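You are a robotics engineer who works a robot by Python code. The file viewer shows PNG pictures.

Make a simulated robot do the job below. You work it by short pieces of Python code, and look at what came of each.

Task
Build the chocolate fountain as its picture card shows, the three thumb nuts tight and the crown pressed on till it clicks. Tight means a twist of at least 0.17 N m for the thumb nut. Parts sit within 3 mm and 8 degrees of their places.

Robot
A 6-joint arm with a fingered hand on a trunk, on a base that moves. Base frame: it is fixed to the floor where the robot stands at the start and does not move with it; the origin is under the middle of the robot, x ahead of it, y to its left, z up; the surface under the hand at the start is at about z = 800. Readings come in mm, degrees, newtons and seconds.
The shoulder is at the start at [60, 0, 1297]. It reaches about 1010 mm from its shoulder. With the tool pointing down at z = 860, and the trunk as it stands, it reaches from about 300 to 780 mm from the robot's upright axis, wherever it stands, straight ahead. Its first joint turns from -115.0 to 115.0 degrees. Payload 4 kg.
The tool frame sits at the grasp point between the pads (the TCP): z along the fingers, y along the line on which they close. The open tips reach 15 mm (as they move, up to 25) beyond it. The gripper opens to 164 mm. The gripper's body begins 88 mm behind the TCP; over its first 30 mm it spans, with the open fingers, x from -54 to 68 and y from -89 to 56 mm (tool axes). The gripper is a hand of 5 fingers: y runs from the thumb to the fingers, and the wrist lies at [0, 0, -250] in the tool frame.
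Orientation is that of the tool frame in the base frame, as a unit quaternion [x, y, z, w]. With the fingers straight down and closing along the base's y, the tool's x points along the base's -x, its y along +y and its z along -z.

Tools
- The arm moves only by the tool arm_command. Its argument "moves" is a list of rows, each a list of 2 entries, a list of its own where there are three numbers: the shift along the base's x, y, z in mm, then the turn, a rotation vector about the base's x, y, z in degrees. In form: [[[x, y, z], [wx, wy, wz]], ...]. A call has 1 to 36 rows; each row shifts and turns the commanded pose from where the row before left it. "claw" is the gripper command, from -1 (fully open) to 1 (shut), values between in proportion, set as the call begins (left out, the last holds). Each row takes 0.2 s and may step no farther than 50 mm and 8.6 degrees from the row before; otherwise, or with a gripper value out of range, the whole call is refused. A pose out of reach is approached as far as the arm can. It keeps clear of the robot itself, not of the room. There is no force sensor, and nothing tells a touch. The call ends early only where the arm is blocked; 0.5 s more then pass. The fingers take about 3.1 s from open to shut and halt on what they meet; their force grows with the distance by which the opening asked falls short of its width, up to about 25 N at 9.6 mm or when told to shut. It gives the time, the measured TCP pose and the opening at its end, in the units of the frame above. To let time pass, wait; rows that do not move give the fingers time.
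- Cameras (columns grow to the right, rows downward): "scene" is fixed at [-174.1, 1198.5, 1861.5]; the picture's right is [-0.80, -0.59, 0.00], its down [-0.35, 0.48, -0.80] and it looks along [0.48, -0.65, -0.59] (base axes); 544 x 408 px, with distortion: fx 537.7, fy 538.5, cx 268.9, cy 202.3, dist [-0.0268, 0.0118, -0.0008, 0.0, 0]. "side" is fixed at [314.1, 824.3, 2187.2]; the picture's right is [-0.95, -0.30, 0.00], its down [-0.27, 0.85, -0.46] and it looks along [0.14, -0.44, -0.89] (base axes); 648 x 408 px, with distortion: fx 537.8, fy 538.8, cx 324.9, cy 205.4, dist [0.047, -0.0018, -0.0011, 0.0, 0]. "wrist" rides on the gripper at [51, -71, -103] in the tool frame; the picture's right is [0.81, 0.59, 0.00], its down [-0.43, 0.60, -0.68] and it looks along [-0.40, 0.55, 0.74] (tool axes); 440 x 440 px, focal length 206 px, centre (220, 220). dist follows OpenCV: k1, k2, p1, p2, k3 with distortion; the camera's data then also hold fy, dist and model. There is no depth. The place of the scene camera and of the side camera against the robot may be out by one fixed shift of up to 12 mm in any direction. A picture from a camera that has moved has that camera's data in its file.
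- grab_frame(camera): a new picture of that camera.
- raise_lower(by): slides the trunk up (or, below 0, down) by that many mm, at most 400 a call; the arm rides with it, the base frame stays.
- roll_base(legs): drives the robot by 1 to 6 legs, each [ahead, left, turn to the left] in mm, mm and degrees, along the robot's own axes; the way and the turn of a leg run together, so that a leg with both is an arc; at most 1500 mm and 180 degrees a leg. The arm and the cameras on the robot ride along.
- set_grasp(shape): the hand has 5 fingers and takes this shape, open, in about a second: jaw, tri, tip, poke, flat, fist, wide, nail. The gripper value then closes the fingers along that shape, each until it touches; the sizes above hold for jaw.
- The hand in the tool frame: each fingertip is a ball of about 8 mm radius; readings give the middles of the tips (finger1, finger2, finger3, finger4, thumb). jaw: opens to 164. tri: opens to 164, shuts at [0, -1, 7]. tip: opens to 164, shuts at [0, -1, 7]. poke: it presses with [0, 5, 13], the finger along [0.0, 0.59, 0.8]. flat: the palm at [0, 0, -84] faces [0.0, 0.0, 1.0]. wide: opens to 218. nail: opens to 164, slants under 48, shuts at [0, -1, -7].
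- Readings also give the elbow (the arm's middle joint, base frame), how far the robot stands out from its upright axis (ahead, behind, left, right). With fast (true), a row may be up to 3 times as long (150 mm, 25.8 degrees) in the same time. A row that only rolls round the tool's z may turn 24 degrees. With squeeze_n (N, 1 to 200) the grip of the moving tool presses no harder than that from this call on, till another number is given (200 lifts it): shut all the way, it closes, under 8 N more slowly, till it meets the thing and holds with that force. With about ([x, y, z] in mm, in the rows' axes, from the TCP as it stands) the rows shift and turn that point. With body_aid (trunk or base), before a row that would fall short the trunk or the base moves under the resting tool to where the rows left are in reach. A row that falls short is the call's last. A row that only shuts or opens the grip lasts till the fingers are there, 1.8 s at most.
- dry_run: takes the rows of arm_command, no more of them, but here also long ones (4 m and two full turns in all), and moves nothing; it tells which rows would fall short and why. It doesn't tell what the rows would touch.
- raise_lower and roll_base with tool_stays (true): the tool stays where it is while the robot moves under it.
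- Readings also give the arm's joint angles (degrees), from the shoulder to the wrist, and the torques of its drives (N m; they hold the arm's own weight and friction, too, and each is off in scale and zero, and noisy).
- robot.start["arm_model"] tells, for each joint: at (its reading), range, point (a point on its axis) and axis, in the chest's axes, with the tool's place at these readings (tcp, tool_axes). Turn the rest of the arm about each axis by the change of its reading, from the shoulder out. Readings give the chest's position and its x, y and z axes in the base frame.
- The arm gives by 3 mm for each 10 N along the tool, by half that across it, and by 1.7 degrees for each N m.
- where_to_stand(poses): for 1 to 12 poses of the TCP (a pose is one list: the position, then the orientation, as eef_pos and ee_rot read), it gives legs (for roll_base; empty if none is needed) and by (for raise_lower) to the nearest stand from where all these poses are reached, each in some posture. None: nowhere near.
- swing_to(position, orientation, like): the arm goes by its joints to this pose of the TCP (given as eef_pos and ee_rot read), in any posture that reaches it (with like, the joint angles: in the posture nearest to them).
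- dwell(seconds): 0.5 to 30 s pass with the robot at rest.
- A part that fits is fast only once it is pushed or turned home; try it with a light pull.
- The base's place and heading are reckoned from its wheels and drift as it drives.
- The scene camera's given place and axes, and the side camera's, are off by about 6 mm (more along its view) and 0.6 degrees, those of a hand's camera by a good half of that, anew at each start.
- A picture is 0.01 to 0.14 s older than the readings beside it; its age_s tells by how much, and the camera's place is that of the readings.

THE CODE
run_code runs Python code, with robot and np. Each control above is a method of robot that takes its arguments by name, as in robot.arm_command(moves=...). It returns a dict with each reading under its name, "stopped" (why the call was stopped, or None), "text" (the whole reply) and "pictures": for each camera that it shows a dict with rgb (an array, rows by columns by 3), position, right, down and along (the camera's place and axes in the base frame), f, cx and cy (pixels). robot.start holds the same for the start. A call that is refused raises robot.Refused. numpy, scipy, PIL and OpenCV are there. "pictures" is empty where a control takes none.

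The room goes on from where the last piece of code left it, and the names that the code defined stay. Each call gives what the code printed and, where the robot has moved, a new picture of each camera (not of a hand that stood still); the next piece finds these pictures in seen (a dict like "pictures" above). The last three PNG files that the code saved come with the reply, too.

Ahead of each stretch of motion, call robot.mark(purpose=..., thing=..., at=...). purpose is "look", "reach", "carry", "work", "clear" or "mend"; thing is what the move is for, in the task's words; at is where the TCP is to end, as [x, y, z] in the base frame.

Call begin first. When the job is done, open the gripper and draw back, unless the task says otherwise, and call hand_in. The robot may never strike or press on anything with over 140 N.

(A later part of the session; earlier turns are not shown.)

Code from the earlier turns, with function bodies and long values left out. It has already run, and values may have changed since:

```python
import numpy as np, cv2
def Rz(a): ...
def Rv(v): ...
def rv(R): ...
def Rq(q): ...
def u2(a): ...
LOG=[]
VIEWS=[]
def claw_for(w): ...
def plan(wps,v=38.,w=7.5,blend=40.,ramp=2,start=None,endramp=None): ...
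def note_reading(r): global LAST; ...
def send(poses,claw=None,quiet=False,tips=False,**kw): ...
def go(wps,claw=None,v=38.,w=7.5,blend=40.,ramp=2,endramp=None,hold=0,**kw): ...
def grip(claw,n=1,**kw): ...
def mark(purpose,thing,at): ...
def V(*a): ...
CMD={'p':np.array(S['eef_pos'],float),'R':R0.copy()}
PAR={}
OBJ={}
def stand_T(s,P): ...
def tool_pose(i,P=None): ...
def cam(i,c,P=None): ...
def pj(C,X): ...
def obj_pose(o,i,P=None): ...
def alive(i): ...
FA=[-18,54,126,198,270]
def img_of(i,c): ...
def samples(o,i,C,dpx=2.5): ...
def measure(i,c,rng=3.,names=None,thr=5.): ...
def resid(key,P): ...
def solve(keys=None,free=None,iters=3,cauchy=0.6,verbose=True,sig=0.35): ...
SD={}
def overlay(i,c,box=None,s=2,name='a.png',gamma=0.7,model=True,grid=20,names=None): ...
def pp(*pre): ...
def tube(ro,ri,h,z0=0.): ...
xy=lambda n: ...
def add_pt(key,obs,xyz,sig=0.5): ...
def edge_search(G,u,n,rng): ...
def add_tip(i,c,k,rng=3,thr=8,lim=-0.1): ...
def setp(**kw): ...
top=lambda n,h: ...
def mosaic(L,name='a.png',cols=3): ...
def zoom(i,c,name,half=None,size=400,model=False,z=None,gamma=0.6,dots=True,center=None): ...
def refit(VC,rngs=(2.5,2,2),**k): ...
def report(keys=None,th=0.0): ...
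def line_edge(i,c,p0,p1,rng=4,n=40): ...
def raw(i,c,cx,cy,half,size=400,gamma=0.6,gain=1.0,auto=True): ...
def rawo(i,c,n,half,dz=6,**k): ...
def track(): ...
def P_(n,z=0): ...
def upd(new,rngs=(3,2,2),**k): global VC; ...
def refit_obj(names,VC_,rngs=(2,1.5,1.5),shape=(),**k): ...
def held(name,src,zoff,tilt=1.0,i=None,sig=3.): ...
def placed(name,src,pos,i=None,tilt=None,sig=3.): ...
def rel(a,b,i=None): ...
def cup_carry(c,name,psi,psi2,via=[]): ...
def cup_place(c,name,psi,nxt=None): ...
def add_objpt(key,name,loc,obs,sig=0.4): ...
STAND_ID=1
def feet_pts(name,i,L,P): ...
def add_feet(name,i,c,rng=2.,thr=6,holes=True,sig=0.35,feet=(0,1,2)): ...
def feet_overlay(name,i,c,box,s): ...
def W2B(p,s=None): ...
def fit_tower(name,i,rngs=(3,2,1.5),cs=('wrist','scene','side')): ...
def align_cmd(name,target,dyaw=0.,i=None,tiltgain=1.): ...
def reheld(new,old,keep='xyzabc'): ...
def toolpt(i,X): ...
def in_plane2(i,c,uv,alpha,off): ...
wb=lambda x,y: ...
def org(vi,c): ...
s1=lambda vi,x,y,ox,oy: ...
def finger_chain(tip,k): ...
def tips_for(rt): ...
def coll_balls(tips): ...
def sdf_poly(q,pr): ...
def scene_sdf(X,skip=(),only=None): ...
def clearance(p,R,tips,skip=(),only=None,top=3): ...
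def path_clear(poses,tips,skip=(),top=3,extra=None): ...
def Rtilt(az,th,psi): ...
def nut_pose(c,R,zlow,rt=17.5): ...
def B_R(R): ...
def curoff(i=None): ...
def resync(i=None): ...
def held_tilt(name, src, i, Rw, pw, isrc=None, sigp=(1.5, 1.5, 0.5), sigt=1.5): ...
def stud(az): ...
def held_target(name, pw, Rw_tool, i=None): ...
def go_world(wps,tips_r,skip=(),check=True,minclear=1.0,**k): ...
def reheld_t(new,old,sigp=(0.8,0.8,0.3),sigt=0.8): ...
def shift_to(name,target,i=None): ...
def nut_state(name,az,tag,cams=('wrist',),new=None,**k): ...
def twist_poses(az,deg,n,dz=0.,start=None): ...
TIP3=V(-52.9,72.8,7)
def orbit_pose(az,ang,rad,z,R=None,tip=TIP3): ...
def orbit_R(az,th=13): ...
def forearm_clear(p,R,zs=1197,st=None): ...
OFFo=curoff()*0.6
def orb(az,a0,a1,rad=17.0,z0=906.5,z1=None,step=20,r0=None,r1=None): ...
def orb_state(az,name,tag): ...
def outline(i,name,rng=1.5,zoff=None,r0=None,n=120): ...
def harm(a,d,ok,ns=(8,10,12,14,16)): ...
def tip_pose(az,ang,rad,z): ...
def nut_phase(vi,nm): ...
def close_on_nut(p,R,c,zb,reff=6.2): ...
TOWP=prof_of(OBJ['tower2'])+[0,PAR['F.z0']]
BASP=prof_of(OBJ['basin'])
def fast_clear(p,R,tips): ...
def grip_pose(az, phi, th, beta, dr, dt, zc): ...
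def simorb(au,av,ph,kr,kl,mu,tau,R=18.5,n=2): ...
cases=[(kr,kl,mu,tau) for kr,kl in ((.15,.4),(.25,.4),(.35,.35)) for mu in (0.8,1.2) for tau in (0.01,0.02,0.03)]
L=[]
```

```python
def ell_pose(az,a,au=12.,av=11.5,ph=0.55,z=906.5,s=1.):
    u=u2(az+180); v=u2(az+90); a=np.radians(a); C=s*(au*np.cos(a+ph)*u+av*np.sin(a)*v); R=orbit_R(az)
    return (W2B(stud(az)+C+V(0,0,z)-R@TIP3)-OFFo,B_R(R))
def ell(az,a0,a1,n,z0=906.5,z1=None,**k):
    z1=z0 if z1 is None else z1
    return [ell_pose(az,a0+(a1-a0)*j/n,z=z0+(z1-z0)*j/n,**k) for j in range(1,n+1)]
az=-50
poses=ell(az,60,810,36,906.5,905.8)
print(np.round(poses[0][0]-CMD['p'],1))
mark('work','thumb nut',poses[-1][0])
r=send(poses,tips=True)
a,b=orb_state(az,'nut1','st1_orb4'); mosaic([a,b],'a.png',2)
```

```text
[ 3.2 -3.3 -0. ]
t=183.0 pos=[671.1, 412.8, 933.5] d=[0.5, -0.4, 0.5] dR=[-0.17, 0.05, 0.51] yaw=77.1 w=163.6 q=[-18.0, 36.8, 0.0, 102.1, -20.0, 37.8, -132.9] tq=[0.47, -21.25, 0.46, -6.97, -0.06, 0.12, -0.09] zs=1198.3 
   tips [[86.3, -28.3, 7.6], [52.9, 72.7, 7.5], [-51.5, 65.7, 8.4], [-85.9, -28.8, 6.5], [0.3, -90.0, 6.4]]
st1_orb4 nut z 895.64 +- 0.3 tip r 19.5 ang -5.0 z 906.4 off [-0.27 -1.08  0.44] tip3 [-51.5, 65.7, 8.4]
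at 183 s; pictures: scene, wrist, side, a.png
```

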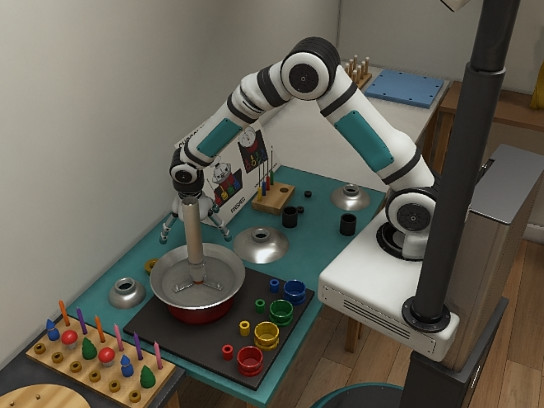

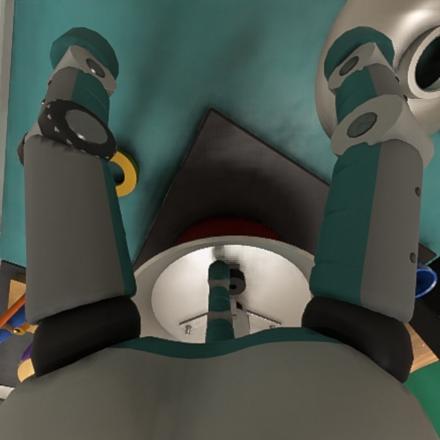

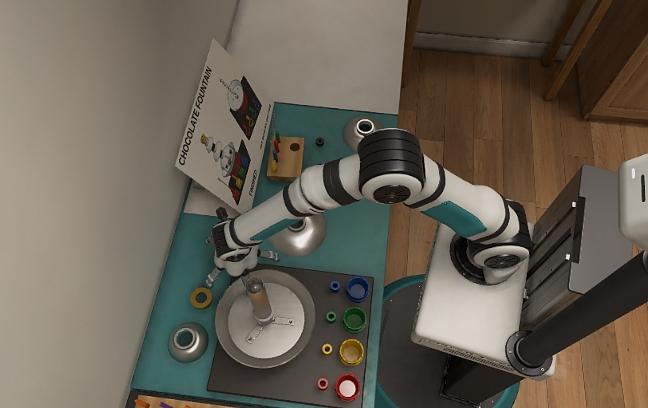

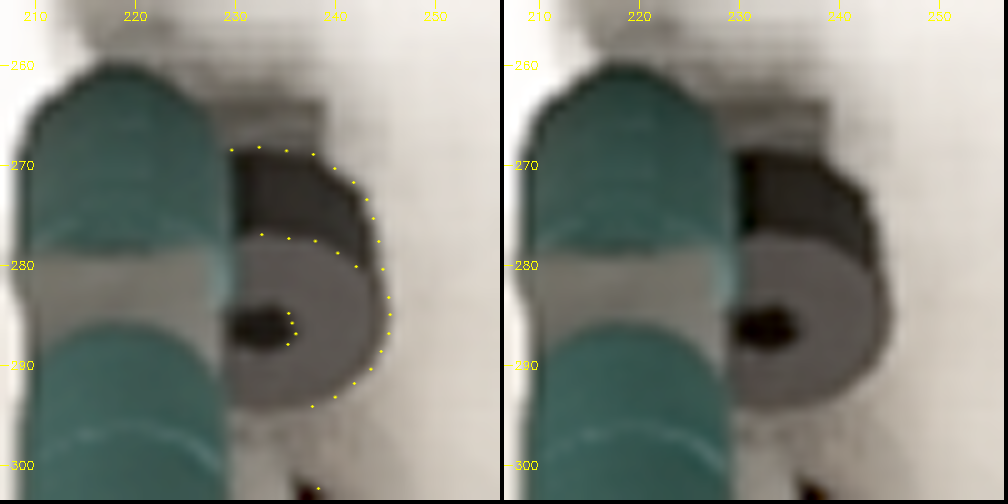

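```python
poses=ell(az,90,130+1080,36,905.8,904.2,au=12.4,av=11.9)
mark('work','thumb nut',poses[-1][0])
r=send(poses,tips=True)
a,b=orb_state(az,'nut1','st1_orb5'); mosaic([a,b],'a.png',2)
```

```text
t=190.7 pos=[671.7, 407.5, 933.9] d=[-0.6, -0.0, 2.5] dR=[-0.17, 0.05, 0.51] yaw=77.1 w=163.7 q=[-17.4, 36.7, 0.0, 102.3, -20.0, 37.6, -133.5] tq=[0.02, -20.96, 0.72, -7.19, -0.02, 0.06, -0.01] zs=1198.3 
   tips [[86.3, -28.3, 7.6], [52.9, 72.7, 7.5], [-50.5, 66.6, 9.1], [-85.9, -28.8, 6.5], [0.3, -90.0, 6.4]]
st1_orb5 nut z 893.97 +- 0.33 tip r 20.9 ang -24.0 z 906.2 off [-1.28 -1.07  2.6 ] tip3 [-50.5, 66.6, 9.1]
at 191 s; pictures: scene, wrist, side, a.png
```

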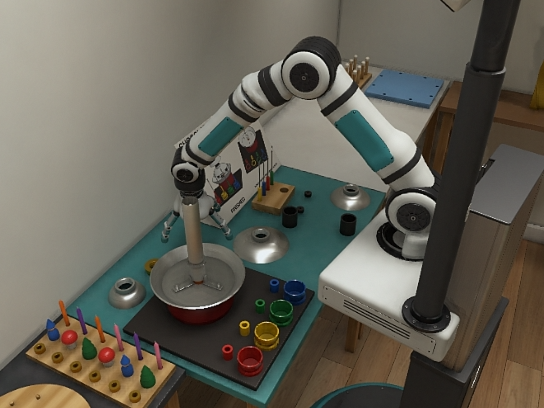

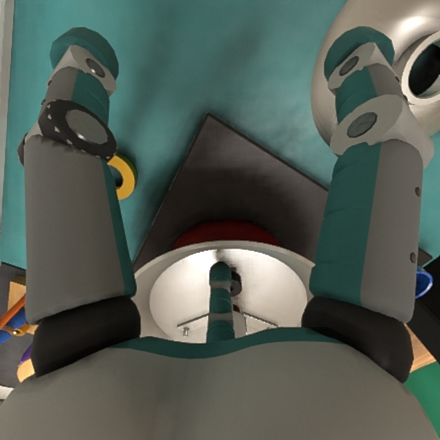

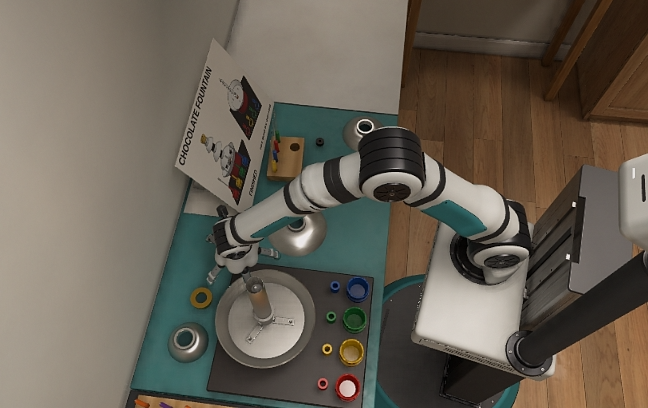

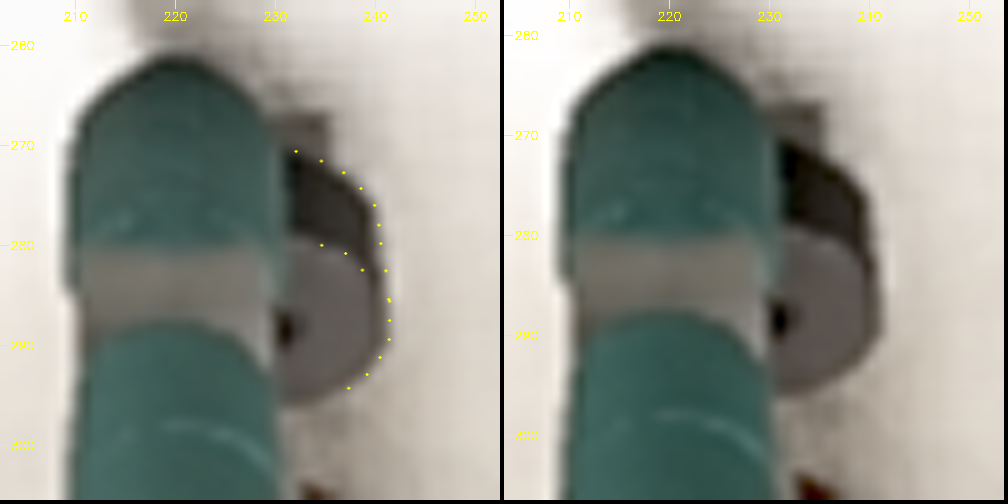

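```python
def tw_pose(az,k,th,tw,zc,dr=0.):
    # hand with the tower between two fingers (phi=36+72k), leaning outward, turned by tw about the stud
    R=Rz(tw)@Rtilt(az,th,az+126+36+72*k); c=stud(az)+Rz(tw)@(dr*u2(az))+V(0,0,zc); return c-6.3*R[:,2],R
for th,zc in ((15,905.8),(17,906.4),(18.5,906.8),(20,907.3)):
    for dr in (0,2):
        p,R=tw_pose(az,-1,th,0,zc,dr); tp=close_on_nut(p,R,stud(az),893.85)
        s=f'th {th} dr {dr} tipz {np.round(fast_clear(p,R,tp)[3],1)} rt {np.round(np.linalg.norm(tp[:,:2],axis=1),1)}\n   closed:'
        for tw in (-10,-14,-18,-22,-26):
            p,R=tw_pose(az,-1,th,tw,zc,dr); c=fast_clear(p,R,tp); s+=f' {tw}:{c[0]:.1f}/{c[1]:.1f}'
        s+='\n   open:'
        for tw in (8,12,16,20):
            p,R=tw_pose(az,-1,th,tw,zc+1.2,dr); c=fast_clear(p,R,tips_for(22.5+dr*0.5)); s+=f' {tw}:{c[0]:.1f}/{c[1]:.1f}/{c[2]:.1f}'
        print(s)
print(clearance(*tw_pose(az,-1,17,12,907.5),22.5,skip=('nut1_59',),top=6))
print([ (l['t'],l['joint torques'][6]) for l in LOG][:80])
```

```text
th 15 dr 0 tipz [904.3 909.7 909.7 904.3 900.9] rt [18.3 18.6 18.6 18.3 18.8]
   closed: -10:1.1/2.1 -14:-1.7/2.1 -18:-4.5/2.1 -22:-7.1/2.1 -26:-9.6/2.1
   open: 8:1.9/2.1/-0.0 12:-1.1/2.1/-0.0 16:-4.0/2.1/-0.0 20:-6.8/2.1/-0.0
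th 15 dr 2 tipz [904.4 910.  910.  904.4 901.5] rt [17.6 20.2 20.2 17.6 16.8]
   closed: -10:2.5/2.6 -14:-0.3/2.6 -18:-3.1/2.6 -22:-5.7/2.6 -26:-8.3/2.6
   open: 8:3.3/1.0/-0.3 12:0.4/1.2/-0.3 16:-2.5/1.4/-0.3 20:-5.2/1.7/-0.3
th 17 dr 0 tipz [904.7 910.8 910.8 904.7 900.8] rt [18.3 18.6 18.6 18.3 19. ]
   closed: -10:2.6/2.0 -14:-0.0/2.0 -18:-2.7/2.0 -22:-5.3/2.0 -26:-7.7/2.0
   open: 8:3.1/1.5/-0.2 12:0.4/1.7/-0.2 16:-2.4/2.0/-0.2 20:-5.1/2.0/-0.2
th 17 dr 2 tipz [904.8 911.2 911.2 904.8 901.4] rt [17.6 20.1 20.1 17.6 16.9]
   closed: -10:4.0/2.6 -14:1.4/2.6 -18:-1.2/2.6 -22:-3.8/2.6 -26:-6.2/2.6
   open: 8:4.5/-0.2/-0.5 12:1.8/-0.1/-0.5 16:-0.9/0.2/-0.5 20:-3.6/0.5/-0.5
th 18.5 dr 0 tipz [905.  911.6 911.6 905.  900.7] rt [18.3 18.5 18.5 18.3 19.2]
   closed: -10:3.8/1.4 -14:1.2/1.6 -18:-1.3/1.9 -22:-3.7/1.9 -26:-6.0/1.9
   open: 8:4.0/0.6/-0.3 12:1.3/0.7/-0.3 16:-1.3/0.9/-0.3 20:-3.9/1.1/-0.3
th 18.5 dr 2 tipz [905.1 911.9 911.9 905.1 901.4] rt [17.6 20.  20.  17.6 17.1]
   closed: -10:5.2/1.8 -14:2.6/2.0 -18:0.1/2.2 -22:-2.3/2.5 -26:-4.6/2.5
   open: 8:5.5/-1.2/-0.6 12:2.8/-1.0/-0.6 16:0.2/-0.8/-0.6 20:-2.3/-0.4/-0.6
th 20 dr 0 tipz [905.4 912.4 912.4 905.4 900.7] rt [18.3 18.3 18.3 18.3 19.4]
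   closed: -10:4.9/0.4 -14:2.5/0.6 -18:0.1/0.9 -22:-2.3/1.3 -26:-4.5/1.7
   open: 8:5.1/-0.4/-0.4 12:2.4/-0.3/-0.4 16:-0.2/-0.1/-0.4 20:-2.7/0.2/-0.4
th 20 dr 2 tipz [905.4 912.7 912.7 905.4 901.4] rt [17.6 19.7 19.7 17.6 17.2]
   closed: -10:6.3/0.8 -14:3.9/1.0 -18:1.5/1.3 -22:-0.9/1.6 -26:-3.2/2.1
   open: 8:6.5/-2.1/-0.7 12:3.9/-1.9/-0.7 16:1.4/-1.6/-0.7 20:-1.1/-1.3/-0.7
[(0.3, 'tower2', 'f3mid'), (1.5, 'basin', 'f5mid'), (4.8, 'foot0', 'f5dist'), (11.4, 'aug2', 'f3mid'), (21.2, 'seal2', 'f3dist'), (21.5, 'shaft', 'f3mid')]
[(0.0, -0.04), (2.9, -0.05), (4.4, 0.06), (6.1, 0.08), (9.6, -0.02), (10.6, -0.05), (11.9, 0.04), (14.9, 0.03), (15.9, 0.02), (17.4, -0.01), (20.3, 0.0), (21.3, -0.12), (23.0, -0.02), (26.5, 0.0), (27.4, 0.09), (29.2, 0.03), (32.8, -0.1), (33.8, -0.03), (35.1, -0.03), (40.0, -0.11), (41.1, -0.02), (42.6, -0.02), (48.9, -0.04), (49.9, 0.06), (51.2, 0.0), (53.8, -0.04), (54.7, 0.01), (57.8, -0.01), (58.9, -0.03), (59.8, 0.0), (65.7, 0.0), (66.7, -0.06), (67.4, -0.01), (68.7, 0.06), (72.8, -0.01), (74.5, 0.05), (76.1, -0.04), (77.5, -0.06), (78.5, -0.02), (79.8, 0.07), (83.6, 0.03), (85.6, 0.06), (87.1, 0.0), (88.7, 0.02), (93.7, 0.02), (95.5, -0.03), (98.0, -0.06), (99.5, 0.03), (101.3, 0.0), (107.9, -0.06), (110.6, 0.06), (112.2, 0.03), (113.9, 0.01), (118.6, 0.0), (120.5, -0.01), (123.5, -0.09), (124.4, 0.0), (126.7, 0.0), (128.0, -0.04), (131.2, -0.04), (134.2, -0.05), (136.1, -0.08), (136.6, 0.05), (137.7, 0.05), (139.7, 0.01), (143.6, -0.03), (144.9, -0.01), (146.0, -0.02), (146.9, -0.01), (147.8, 0.0), (148.7, 0.06), (150.0, -0.02), (151.3, 0.02), (155.3, 0.02), (159.8, -0.11), (163.9, -0.11), (165.9, 0.04), (169.6, 0.08), (175.3, -0.2), (183.0, -0.09)]
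at 191 s; pictures: none, as the robot has not moved
```

```python
def rt_of(w): return np.interp(w,[0,22,34,60,164],[8,18.3,24,37.3,90])
def path_clear_t(poses,w0,w1,skip=(),rates=(45,70),top=4,start=None,lead=0.):
    res={}; Rs,ts=stand_T(STAND_ID,PAR)
    for rate in rates:
        p0,R0_=start or (CMD['p'],CMD['R'])
        for k,(p,R) in enumerate(poses):
            n=max(1,int(np.linalg.norm(p-p0)/10))
            for s in (np.arange(n)+1)/n:
                t=(k+s)*0.2+lead; w=w0+np.sign(w1-w0)*min(abs(w1-w0),rate*t)
                for d,nm,part in clearance(Rs@(p0+(p-p0)*s)+ts,Rs@Rv(rv(R@R0_.T)*s)@R0_,float(rt_of(w)),skip,top=6):
                    if nm not in res or d<res[nm][0]: res[nm]=(d,nm,part,k,round(w))
            p0,R0_=p,R
    return sorted(res.values())[:top]
def WB(p,R): return (W2B(p),B_R(R))
pg,Rg=tw_pose(az,-1,17.5,12,908.0,1.0)
R0_=orbit_R(az)
p1=orbit_pose(az,-24,17,925)
p2=orbit_pose(az,-24,17,945)
ph=pg-Rg[:,2]*32+V(0,0,0)
print(p1,p2,ph,pg)
mid=0.5*(p2+ph)+V(0,0,10)+8*u2(az)
wps=[WB(p1,R0_)+(5,),WB(mid,Rv(rv(Rg@R0_.T)*0.55)@R0_)+(20,),WB(ph,Rg)+(8,),WB(pg-Rg[:,2]*13,Rg)]
poses=plan(wps,v=9,w=4,ramp=1)
print(len(poses)); print(path_clear_t(poses[2:],164,31,start=poses[1],lead=0.4))
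print(path_clear_t(poses[:2],164,31))
```

```text
[672.7  404.   952.06] [672.7  404.   972.06] [611.69 469.17 944.53] [604.11 475.1  914.01]
17
[(4.8, 'tower2', 'f3mid', 14, 31), (5.5, 'nut1_59', 'f4dist', 14, 31), (9.5, 'basin', 'f5mid', 14, 31), (16.7, 'foot0', 'f5dist', 14, 31)]
[(-1.9, 'nut1_59', 'f3dist', 0, 155), (9.2, 'foot0', 'f3dist', 0, 155), (11.4, 'basin', 'f3dist', 0, 155), (44.5, 'tower2', 'wrist', 0, 155)]
at 191 s; pictures: none, as the robot has not moved
```

```python
mark('reach','thumb nut',poses[-1][0])
r=send(poses,claw_for(31),tips=True)
a,b=orb_state(az,'nut1','st1_hover'); mosaic([a,b],'a.png',2)
i=len(VIEWS)-1; Rt,pt=tool_pose(i); print('err',pt-(pg-Rg[:,2]*13),rv(Rt@Rg.T))
```

```text
t=194.6 pos=[606.9, 472.2, 929.6] d=[-0.5, -0.1, 3.2] dR=[0.05, 0.03, 0.43] yaw=52.3 w=30.2 q=[-14.0, 40.4, 0.0, 97.4, 17.0, 54.5, -139.8] tq=[1.48, -23.03, 0.37, -7.3, 0.12, 0.17, -0.04] zs=1198.3 
   tips [[21.6, -7.2, 7.0], [14.8, 18.7, 6.2], [-14.0, 18.8, 5.5], [-22.2, -7.5, 6.6], [-0.1, -24.3, 6.9]]
st1_hover nut z 893.66 +- 0.22 tip r 17.5 ang 98.0 z 929.3 off [-0.89 -1.5   2.5 ] tip3 [-14.0, 18.8, 5.5]
err [-0.89 -1.5   2.5 ] [-0.06  0.04  0.31]
at 195 s; pictures: scene, wrist, side, a.png
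```

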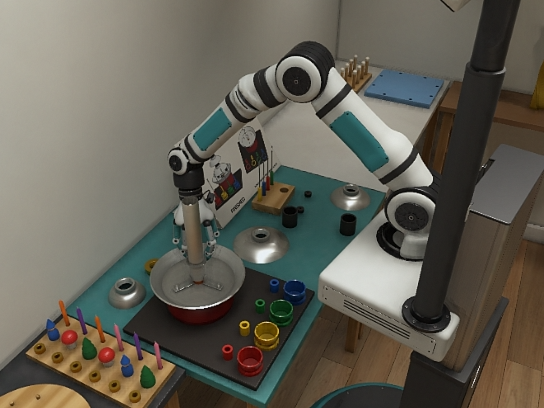

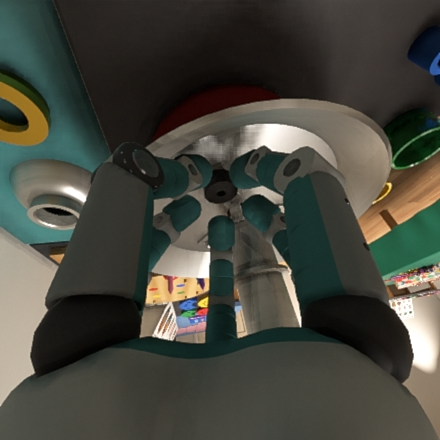

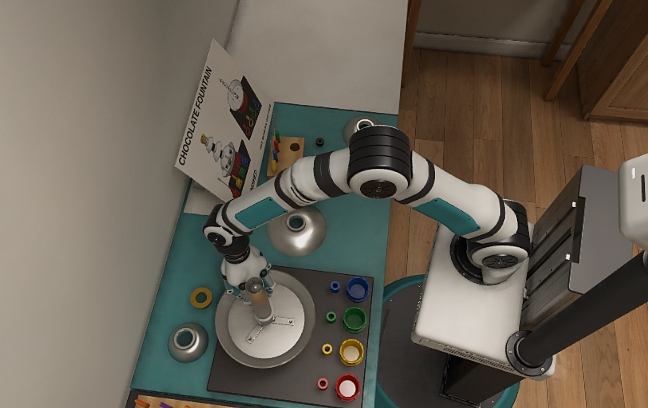

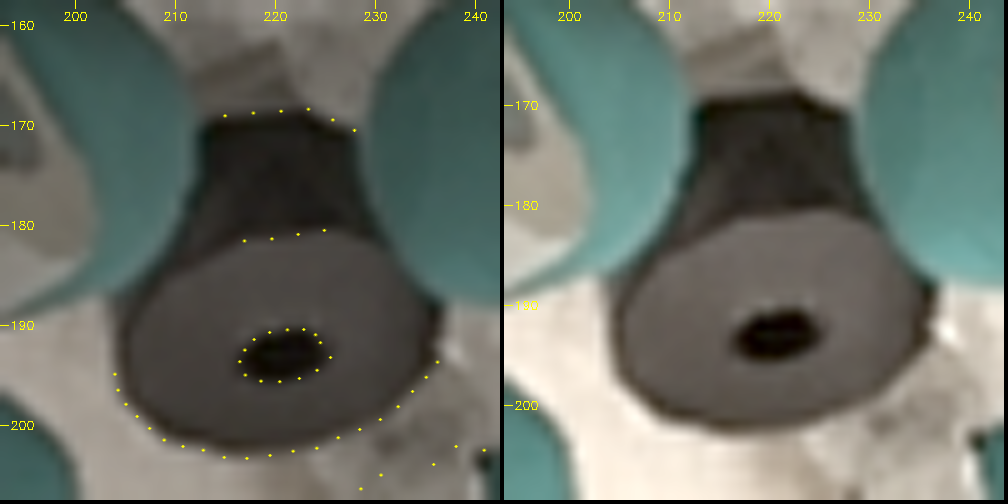

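```python
off=curoff()*V(1,1,0.8)
pgc=W2B(pg)-off-V(0,0,0.6)
mark('reach','thumb nut',pgc)
r=go([(pgc,B_R(Rg))],v=6,ramp=1,tips=True)
r=grip(1.0,1)
print(r['text'][-300:])
a,b=orb_state(az,'nut1','st1_grip'); mosaic([a,b],'a.png',2)
i=len(VIEWS)-1; Rt,pt=tool_pose(i); print('err',pt-pg,rv(Rt@Rg.T))
def tipsw(i=None):
    i=len(VIEWS)-1 if i is None else i
    Rt,pt=tool_pose(i); T=np.array(VIEWS[i]['r']['fingertips'])@Rt.T+pt-stud(az)
    return np.round(np.c_[np.hypot(T[:,0],T[:,1]),np.degrees(np.arctan2(T[:,1],T[:,0])),T[:,2]],1).tolist()
print(tipsw())
print(nut_phase(i,f'nut1_{i}')[0], nut_phase(i-1,f'nut1_{i-1}')[0])
```

```text
t=195.7 pos=[606.1, 475.6, 914.5] d=[0.9, -0.7, 3.1] dR=[0.0, -0.14, 0.52] yaw=52.4 w=30.2 q=[-14.6, 41.8, 0.0, 97.4, 17.3, 52.7, -139.8] tq=[1.62, -21.22, 0.7, -5.5, -0.22, 0.14, 0.01] zs=1196.6 
   tips [[21.6, -7.2, 7.0], [14.8, 18.7, 6.2], [-14.0, 18.8, 5.5], [-22.2, -7.5, 6.6], [0.3, -23.6, 6.2]]
t=196.6 pos=[603.9, 476.3, 911.8] d=[-1.3, 0.0, 0.4] dR=[0.05, 0.01, 0.53] yaw=52.4 w=21.9 q=[-14.5, 42.0, 0.0, 97.4, 17.4, 52.8, -140.0] tq=[0.94, -23.63, 0.8, -8.43, 0.28, -0.07, 0.01] zs=1196.4 
   tips [[17.6, -4.9, 6.9], [11.4, 14.8, 7.6], [-11.2, 14.3, 6.3], [-16.1, -4.0, 6.3], [0.4, -17.6, 5.0]]
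llow a turn about the tool's z of: [310.0, -30.0]
trunk travel left (down, up): [-726.0, 264.0]
robot x, y, heading: [63.0, 288.0, -0.1]
stands out: [651.0, 331.0, 308.0, 308.0]
chest position: [63.4, 292.3, 1196.4]
chest axes: [[1.0, -0.0032, -0.0017], [0.0032, 1.0, -0.0014], [0.0017, 0.0014, 1.0]]
st1_grip nut z 893.98 +- 0.2 tip r 17.0 ang 102.0 z 911.0 off [-1.34 -1.47  1.36] tip3 [-11.2, 14.3, 6.3]
err [-0.45  0.02 -1.24] [-0.15  0.01  0.33]
[[18.6, -111.7, 904.8], [18.1, -177.6, 910.0], [17.0, 102.3, 911.0], [16.4, 36.6, 905.5], [17.8, -39.9, 902.7]]
[None, (0.696, 1.1), None] [None, (0.162, 0.2), None]
at 197 s; pictures: scene, wrist, side, a.png
```

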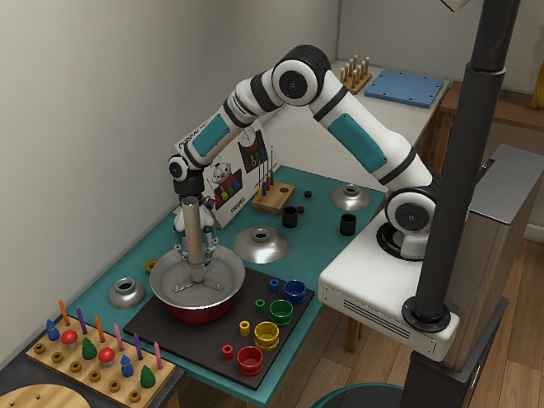

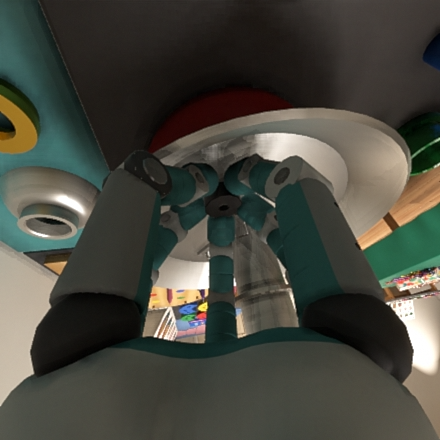

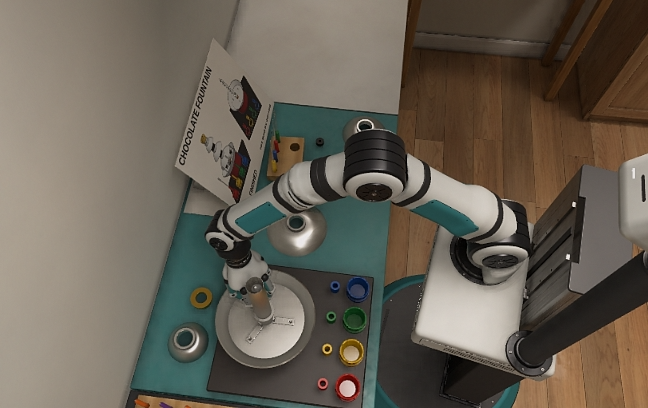

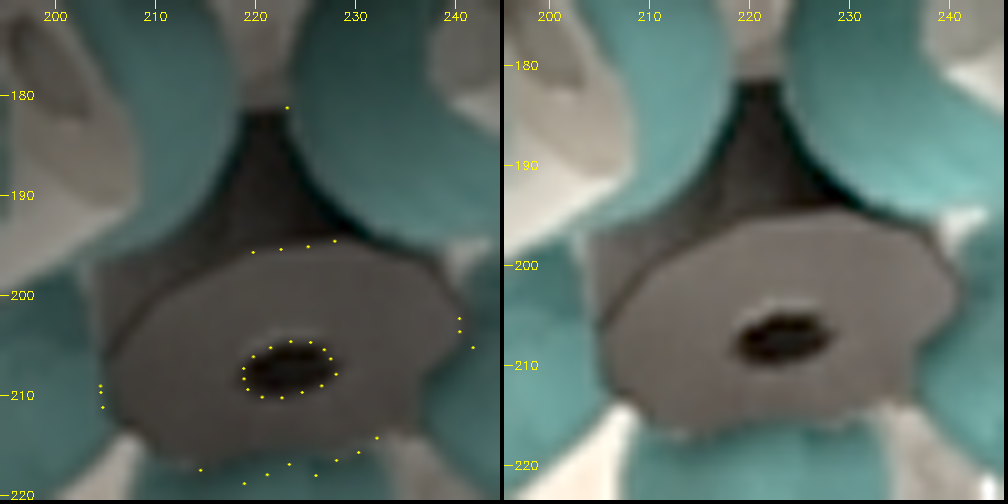

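```python
def lag(r=None):
    T=np.array((r or LAST)['fingertips']); a=(np.degrees(np.arctan2(T[:,1],T[:,0]))-np.array(FA)+180)%360-180; return np.round(a,1),round(a.mean(),1)
print(lag())
poses=twist_poses(az,-26,5)
mark('work','thumb nut',poses[-1][0])
r=send(poses,tips=True); print(lag())
a,b=orb_state(az,'nut1','st1_tw1'); mosaic([a,b],'a.png',2)
print(tipsw())
r2=robot.grab_frame(camera='wrist'); print([k for k in r2.keys()])
```

```text
(array([ 2.4, -1.6,  2.1, -4. ,  1.3]), np.float64(0.0))
t=198.1 pos=[603.6, 475.7, 911.6] d=[-0.6, 0.1, 0.2] dR=[-0.11, -0.16, 0.13] yaw=26.0 w=22.0 q=[-13.0, 38.4, 0.0, 104.3, 24.8, 43.9, -122.2] tq=[1.03, -23.76, 0.54, -9.15, 0.64, -0.13, 0.07] zs=1196.5 
   tips [[16.0, -5.6, 5.9], [9.5, 15.2, 6.6], [-10.0, 15.3, 6.7], [-16.1, -4.0, 6.3], [0.4, -17.6, 5.0]]
(array([-1.3,  4. , -2.8, -4. ,  1.3]), np.float64(-0.6))
st1_tw1 nut z 893.92 +- 0.21 tip r 17.1 ang 82.0 z 910.8 off [-1.41 -1.44  1.24] tip3 [-10.0, 15.3, 6.7]
[[17.4, -133.5, 905.3], [17.1, 151.0, 910.8], [17.1, 81.6, 910.8], [16.4, 10.4, 905.5], [17.8, -66.2, 902.7]]
['stopped', 'text', 'taken', 'pictures']
at 198 s; pictures: scene, wrist, side, a.png
```

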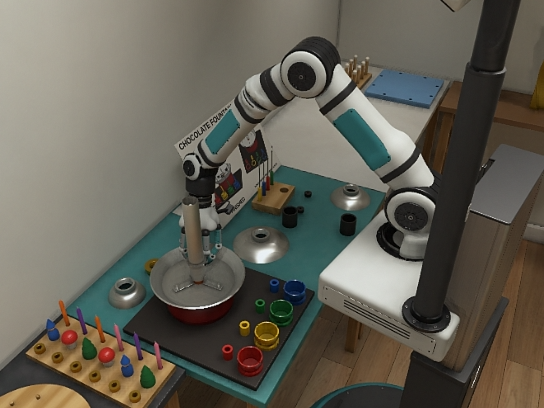

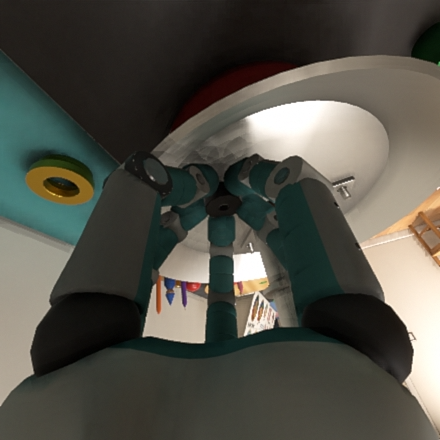

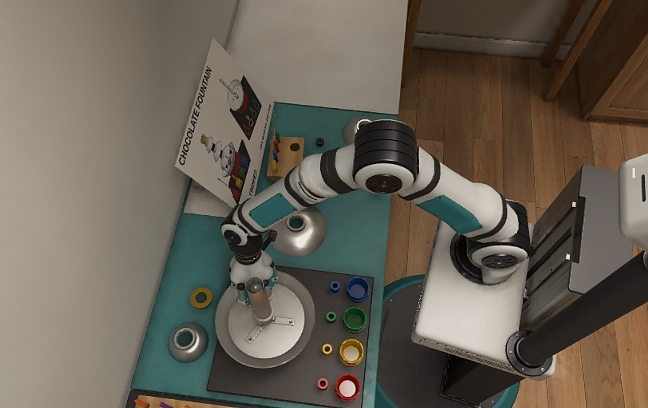

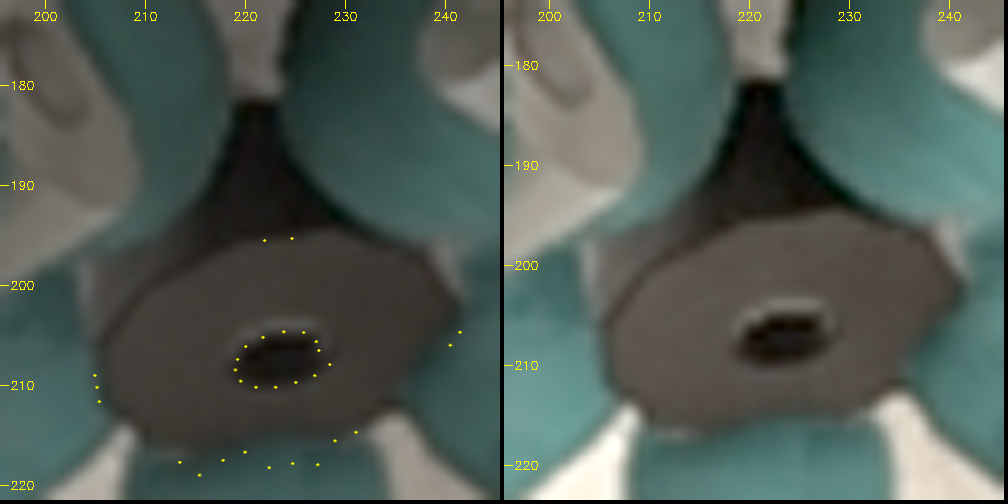

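```python
def set_axis(az):
    global AXC
    off=curoff(); AXC=W2B(stud(az))-V(off[0],off[1],0)
def tw_rows(deg,n):
    p0,R0_=CMD['p'],CMD['R']; return [(AXC+Rz(deg*k/n)@(p0-AXC),Rz(deg*k/n)@R0_) for k in range(1,n+1)]
def stroke(back=27,fwd=27,wopen=29):
    mark('work','thumb nut',CMD['p'])
    send([(CMD['p'],CMD['R'])]+tw_rows(back,4),claw_for(wopen),quiet=True); w=LAST['grip_width']; t7=LAST['joint torques'][6]
    send([(CMD['p'],CMD['R'])]+tw_rows(-fwd,4),1.0,quiet=True)
    print('t',LAST['t'],'open w',w,t7,'| w',LAST['grip_width'],'tq',LAST['joint torques'],'lag',lag(),'d',np.round(np.array(LAST['eef_pos'])-CMD['p'],1),np.round(rv(Rq(LAST['ee_rot'])@CMD['R'].T),2))
set_axis(az)
L=[b]
for k in range(3):
    stroke(26,26)
    a,b=orb_state(az,'nut1',f'st1_tw{k+2}'); L.append(b)
    if abs(lag()[1])>3.5 or abs(LAST['joint torques'][6])>0.18: break
mosaic(L,'a.png',2)
```

```text
t 202.3 open w 29.6 0.03 | w 22.1 tq [-0.48, -23.37, 0.44, -7.28, 0.69, 0.76, -0.03] lag (array([-2.3,  0.4, -3.3,  2.6,  0.7]), np.float64(-0.4)) d [-1.1 -1.2  0.9] [-0.15  0.03  0.38]
st1_tw2 nut z 893.82 +- 0.21 tip r 16.2 ang 80.0 z 910.9 off [-0.85 -2.02  0.93] tip3 [-9.7, 15.1, 6.2]
t 206.0 open w 28.7 -0.03 | w 21.0 tq [-0.94, -21.69, 0.2, -6.21, 0.88, 1.48, 0.1] lag (array([-5.6, -0. ,  2.9, -0.2,  0.4]), np.float64(-0.5)) d [-0.1 -1.3  1.6] [-0.24 -0.07  0.15]
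st1_tw3 nut z 893.83 +- 0.21 tip r 16.3 ang 70.0 z 910.9 off [-0.16 -2.11  0.9 ] tip3 [-11.2, 13.9, 5.7]
t 209.5 open w 28.8 -0.08 | w 20.5 tq [0.72, -21.94, 0.61, -6.62, 0.45, 1.17, 0.15] lag (array([ -4.8,  -2.9,  -5.2, -12.4,   1.1]), np.float64(-4.8)) d [-0.  -0.4  0.5] [-0.31 -0.26  0.47]
st1_tw4 nut z 893.7 +- 0.2 tip r 17.2 ang 79.0 z 912.1 off [-0.06 -1.05  1.09] tip3 [-9.3, 15.6, 5.2]
at 210 s; pictures: scene, wrist, side, a.png
```

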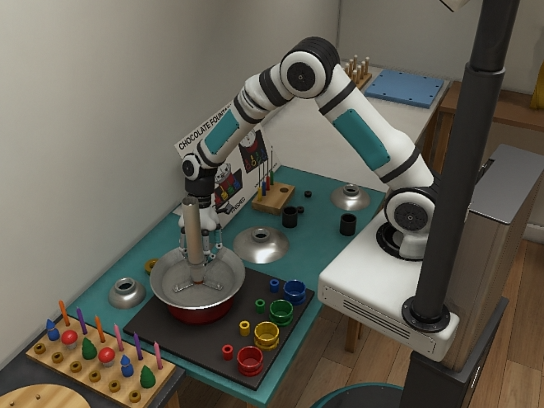

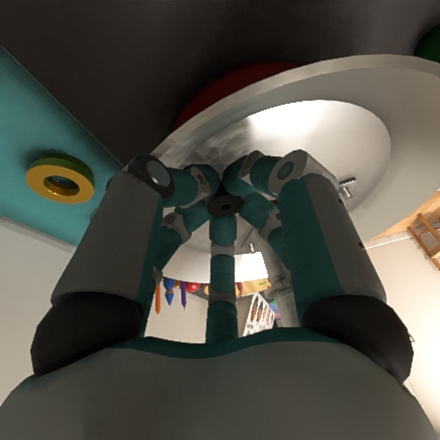

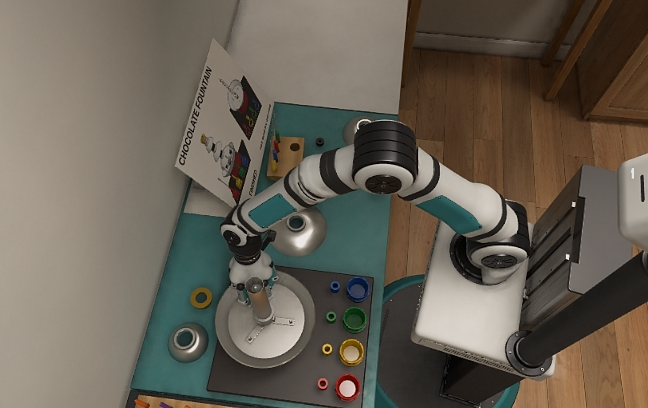

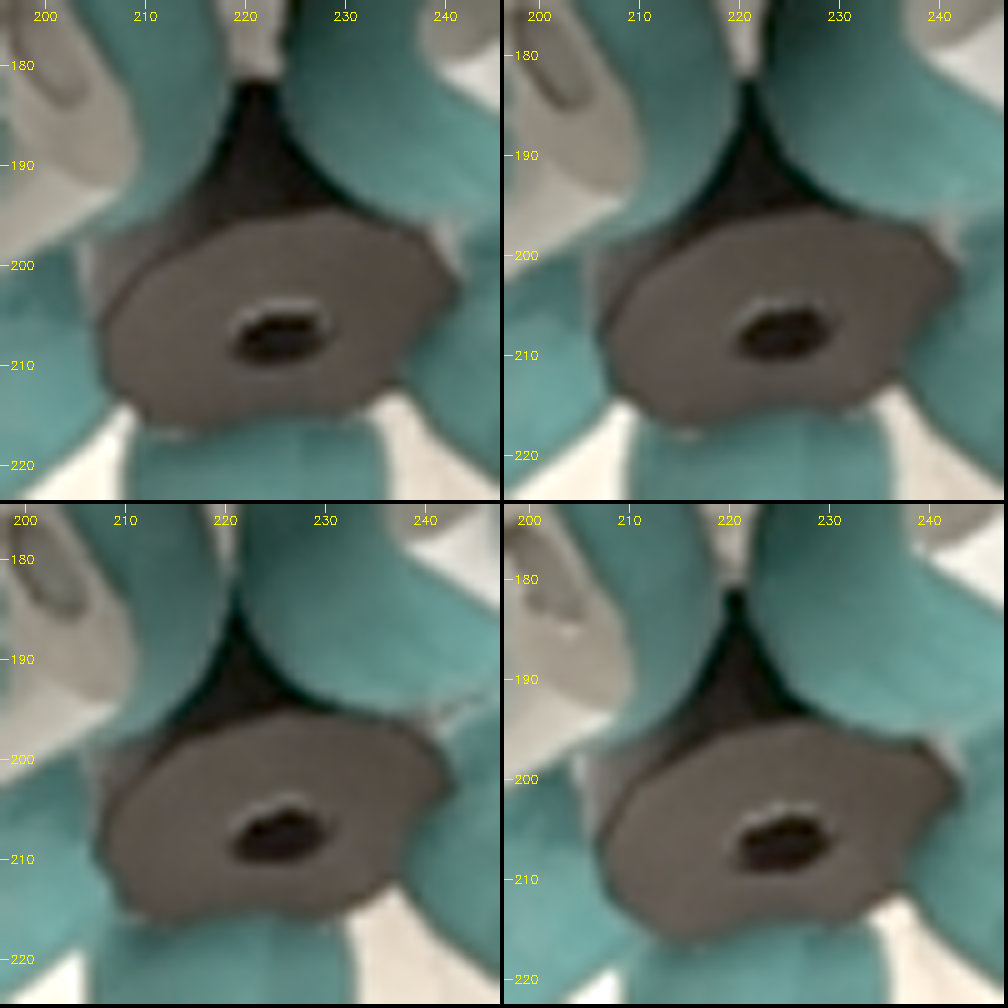

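```python
def torque(n=4):
    T=[LAST['joint torques']]
    for k in range(n):
        r=robot.dwell(seconds=0.5); note_reading(r); T.append(r['joint torques'])
    T=np.array(T); print('J7',T[:,6],'mean',T.mean(0).round(3),'lag',lag()); return T[:,6].mean()
def plan_view(i,az,ztop=None,s=16,half=15,nm=None):
    C=cam(i,'wrist'); g=(np.arange(2*half*s)+.5)/s-half; X,Y=np.meshgrid(g,-g); c=stud(az)
    ztop=893.8+PAR['Nut.h'] if ztop is None else ztop
    if nm: c=P_(nm); ztop=PAR[nm+'.z']+PAR['Nut.h']
    u=pj(C,np.c_[X.ravel()+c[0],Y.ravel()+c[1],np.full(X.size,ztop)]).reshape(*X.shape,2).astype(np.float32)
    d=VIEWS[i]['wrist']; G=np.asarray(d.get('f32',d['rgb']),np.float32)
    A=cv2.remap(G,u[...,0],u[...,1],cv2.INTER_LANCZOS4); return A
def show_pv(A,hi=170):
    B=(np.clip(A/hi,0,1)**0.7*255).astype(np.uint8).copy(); n=B.shape[0]//2
    for a in range(0,360,30):
        e=u2(a); cv2.line(B,(int(n+e[0]*n*.88),int(n-e[1]*n*.88)),(int(n+e[0]*n),int(n-e[1]*n)),(255,255,0),1)
    return B
torque(4)
i=len(VIEWS)-1
mosaic([show_pv(plan_view(j,az,nm=f'nut1_{j}')) for j in range(i-5,i+1)],'a.png',3)
print([VIEWS[j]['tag'] for j in range(i-5,i+1)])
```

```text
J7 [0.15 0.03 0.11 0.14 0.08] mean [  0.24 -22.64   0.74  -6.29   0.64   1.03   0.1 ] lag (array([ 5. ,  5.9,  0.8, 23.5,  1.1]), np.float64(7.3))
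['st1_hover', 'st1_grip', 'st1_tw1', 'st1_tw2', 'st1_tw3', 'st1_tw4']
at 212 s; pictures: scene, wrist, side, a.png
```

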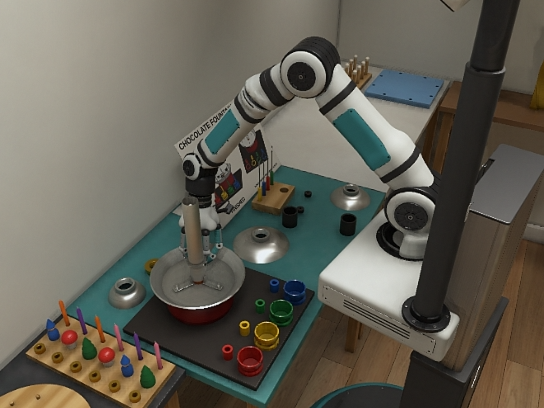

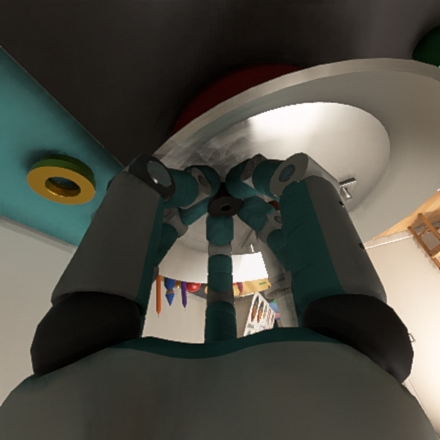

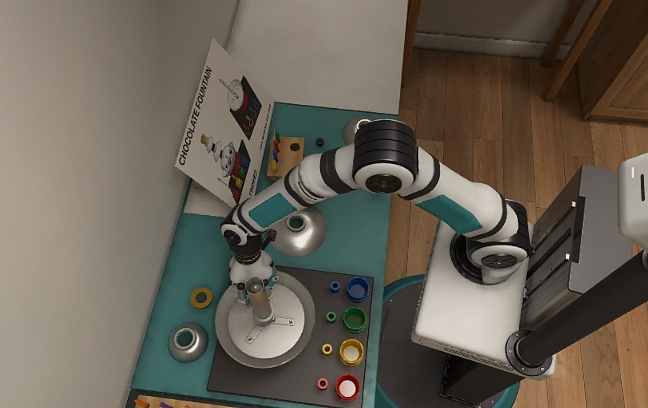

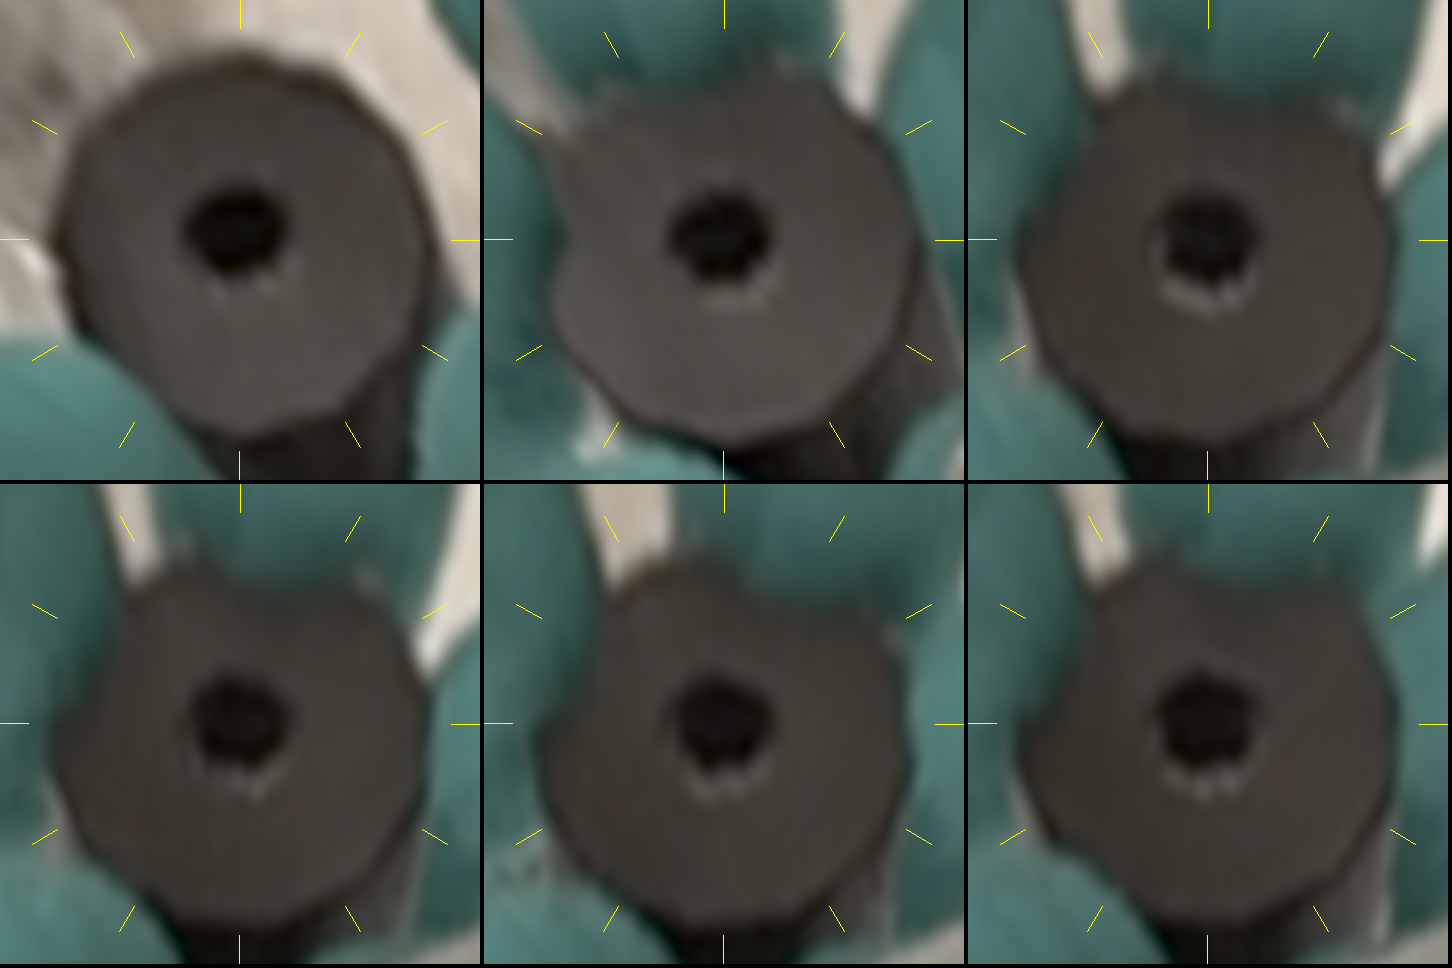

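```python
for L_ in LOG[-6:]: print(L_['t'],L_['eef_pos'],L_['grip_width'],L_['fingertips'],lag(L_)[1],L_['joint torques'])
a,b=orb_state(az,'nut1','st1_tw4b'); print(tipsw())
i=len(VIEWS)-1
mosaic([raw(j,'wrist',222,205,60,600,gamma=0.6) for j in (i-4,i-1,i)]+[show_pv(plan_view(j,az,s=20,nm=f'nut1_{j}')) for j in (i-4,i-1,i)],'a.png',3)
```

```text
208.0 [604.9, 475.5, 913.5] 28.8 [[19.3, -7.7, 5.2], [14.1, 18.1, 6.0], [-12.8, 16.0, 6.4], [-18.4, -6.2, 4.9], [0.4, -19.1, 4.9]] -0.2 [0.83, -22.88, 0.89, -7.11, 0.25, 0.09, -0.08]
209.5 [604.2, 475.2, 911.9] 20.5 [[17.1, -7.2, 4.2], [12.5, 15.5, 7.0], [-9.3, 15.6, 5.2], [-15.3, -1.5, 6.2], [0.3, -15.7, 5.7]] -4.8 [0.72, -21.94, 0.61, -6.62, 0.45, 1.17, 0.15]
210.0 [604.1, 475.1, 911.9] 20.6 [[17.0, -6.2, 4.7], [12.5, 15.5, 7.0], [-9.5, 13.6, 5.9], [-15.2, -3.2, 5.5], [0.3, -15.7, 5.7]] -2.2 [0.97, -22.51, 0.71, -5.48, 0.35, 1.01, 0.03]
210.5 [604.1, 475.0, 912.0] 20.4 [[17.0, -6.2, 4.7], [11.1, 14.7, 7.0], [-9.5, 13.6, 5.9], [-14.8, -5.3, 5.8], [0.3, -15.7, 5.7]] -0.3 [0.59, -22.91, 0.59, -5.6, 0.51, 0.96, 0.11]
211.0 [604.9, 473.9, 911.9] 20.3 [[16.5, -3.8, 3.8], [9.8, 16.9, 6.8], [-12.7, 13.1, 5.9], [-11.8, -10.2, 4.5], [0.3, -15.7, 5.7]] 8.6 [-0.12, -23.21, 1.17, -6.65, 0.98, 0.95, 0.14]
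211.6 [605.1, 473.8, 911.9] 20.1 [[16.5, -3.8, 3.8], [9.8, 16.9, 6.8], [-11.0, 14.7, 7.4], [-10.5, -9.3, 4.4], [0.3, -15.7, 5.7]] 7.3 [-0.94, -22.65, 0.61, -7.12, 0.91, 1.06, 0.08]
st1_tw4b nut z 893.71 +- 0.2 tip r 17.0 ang 74.0 z 909.8 off [-0.12 -2.22  1.12] tip3 [-11.0, 14.7, 7.4]
[[17.2, -132.3, 907.8], [17.2, 149.1, 910.9], [17.0, 73.7, 909.8], [15.8, -19.6, 905.6], [17.1, -63.0, 902.5]]
at 212 s; pictures: a.png
```

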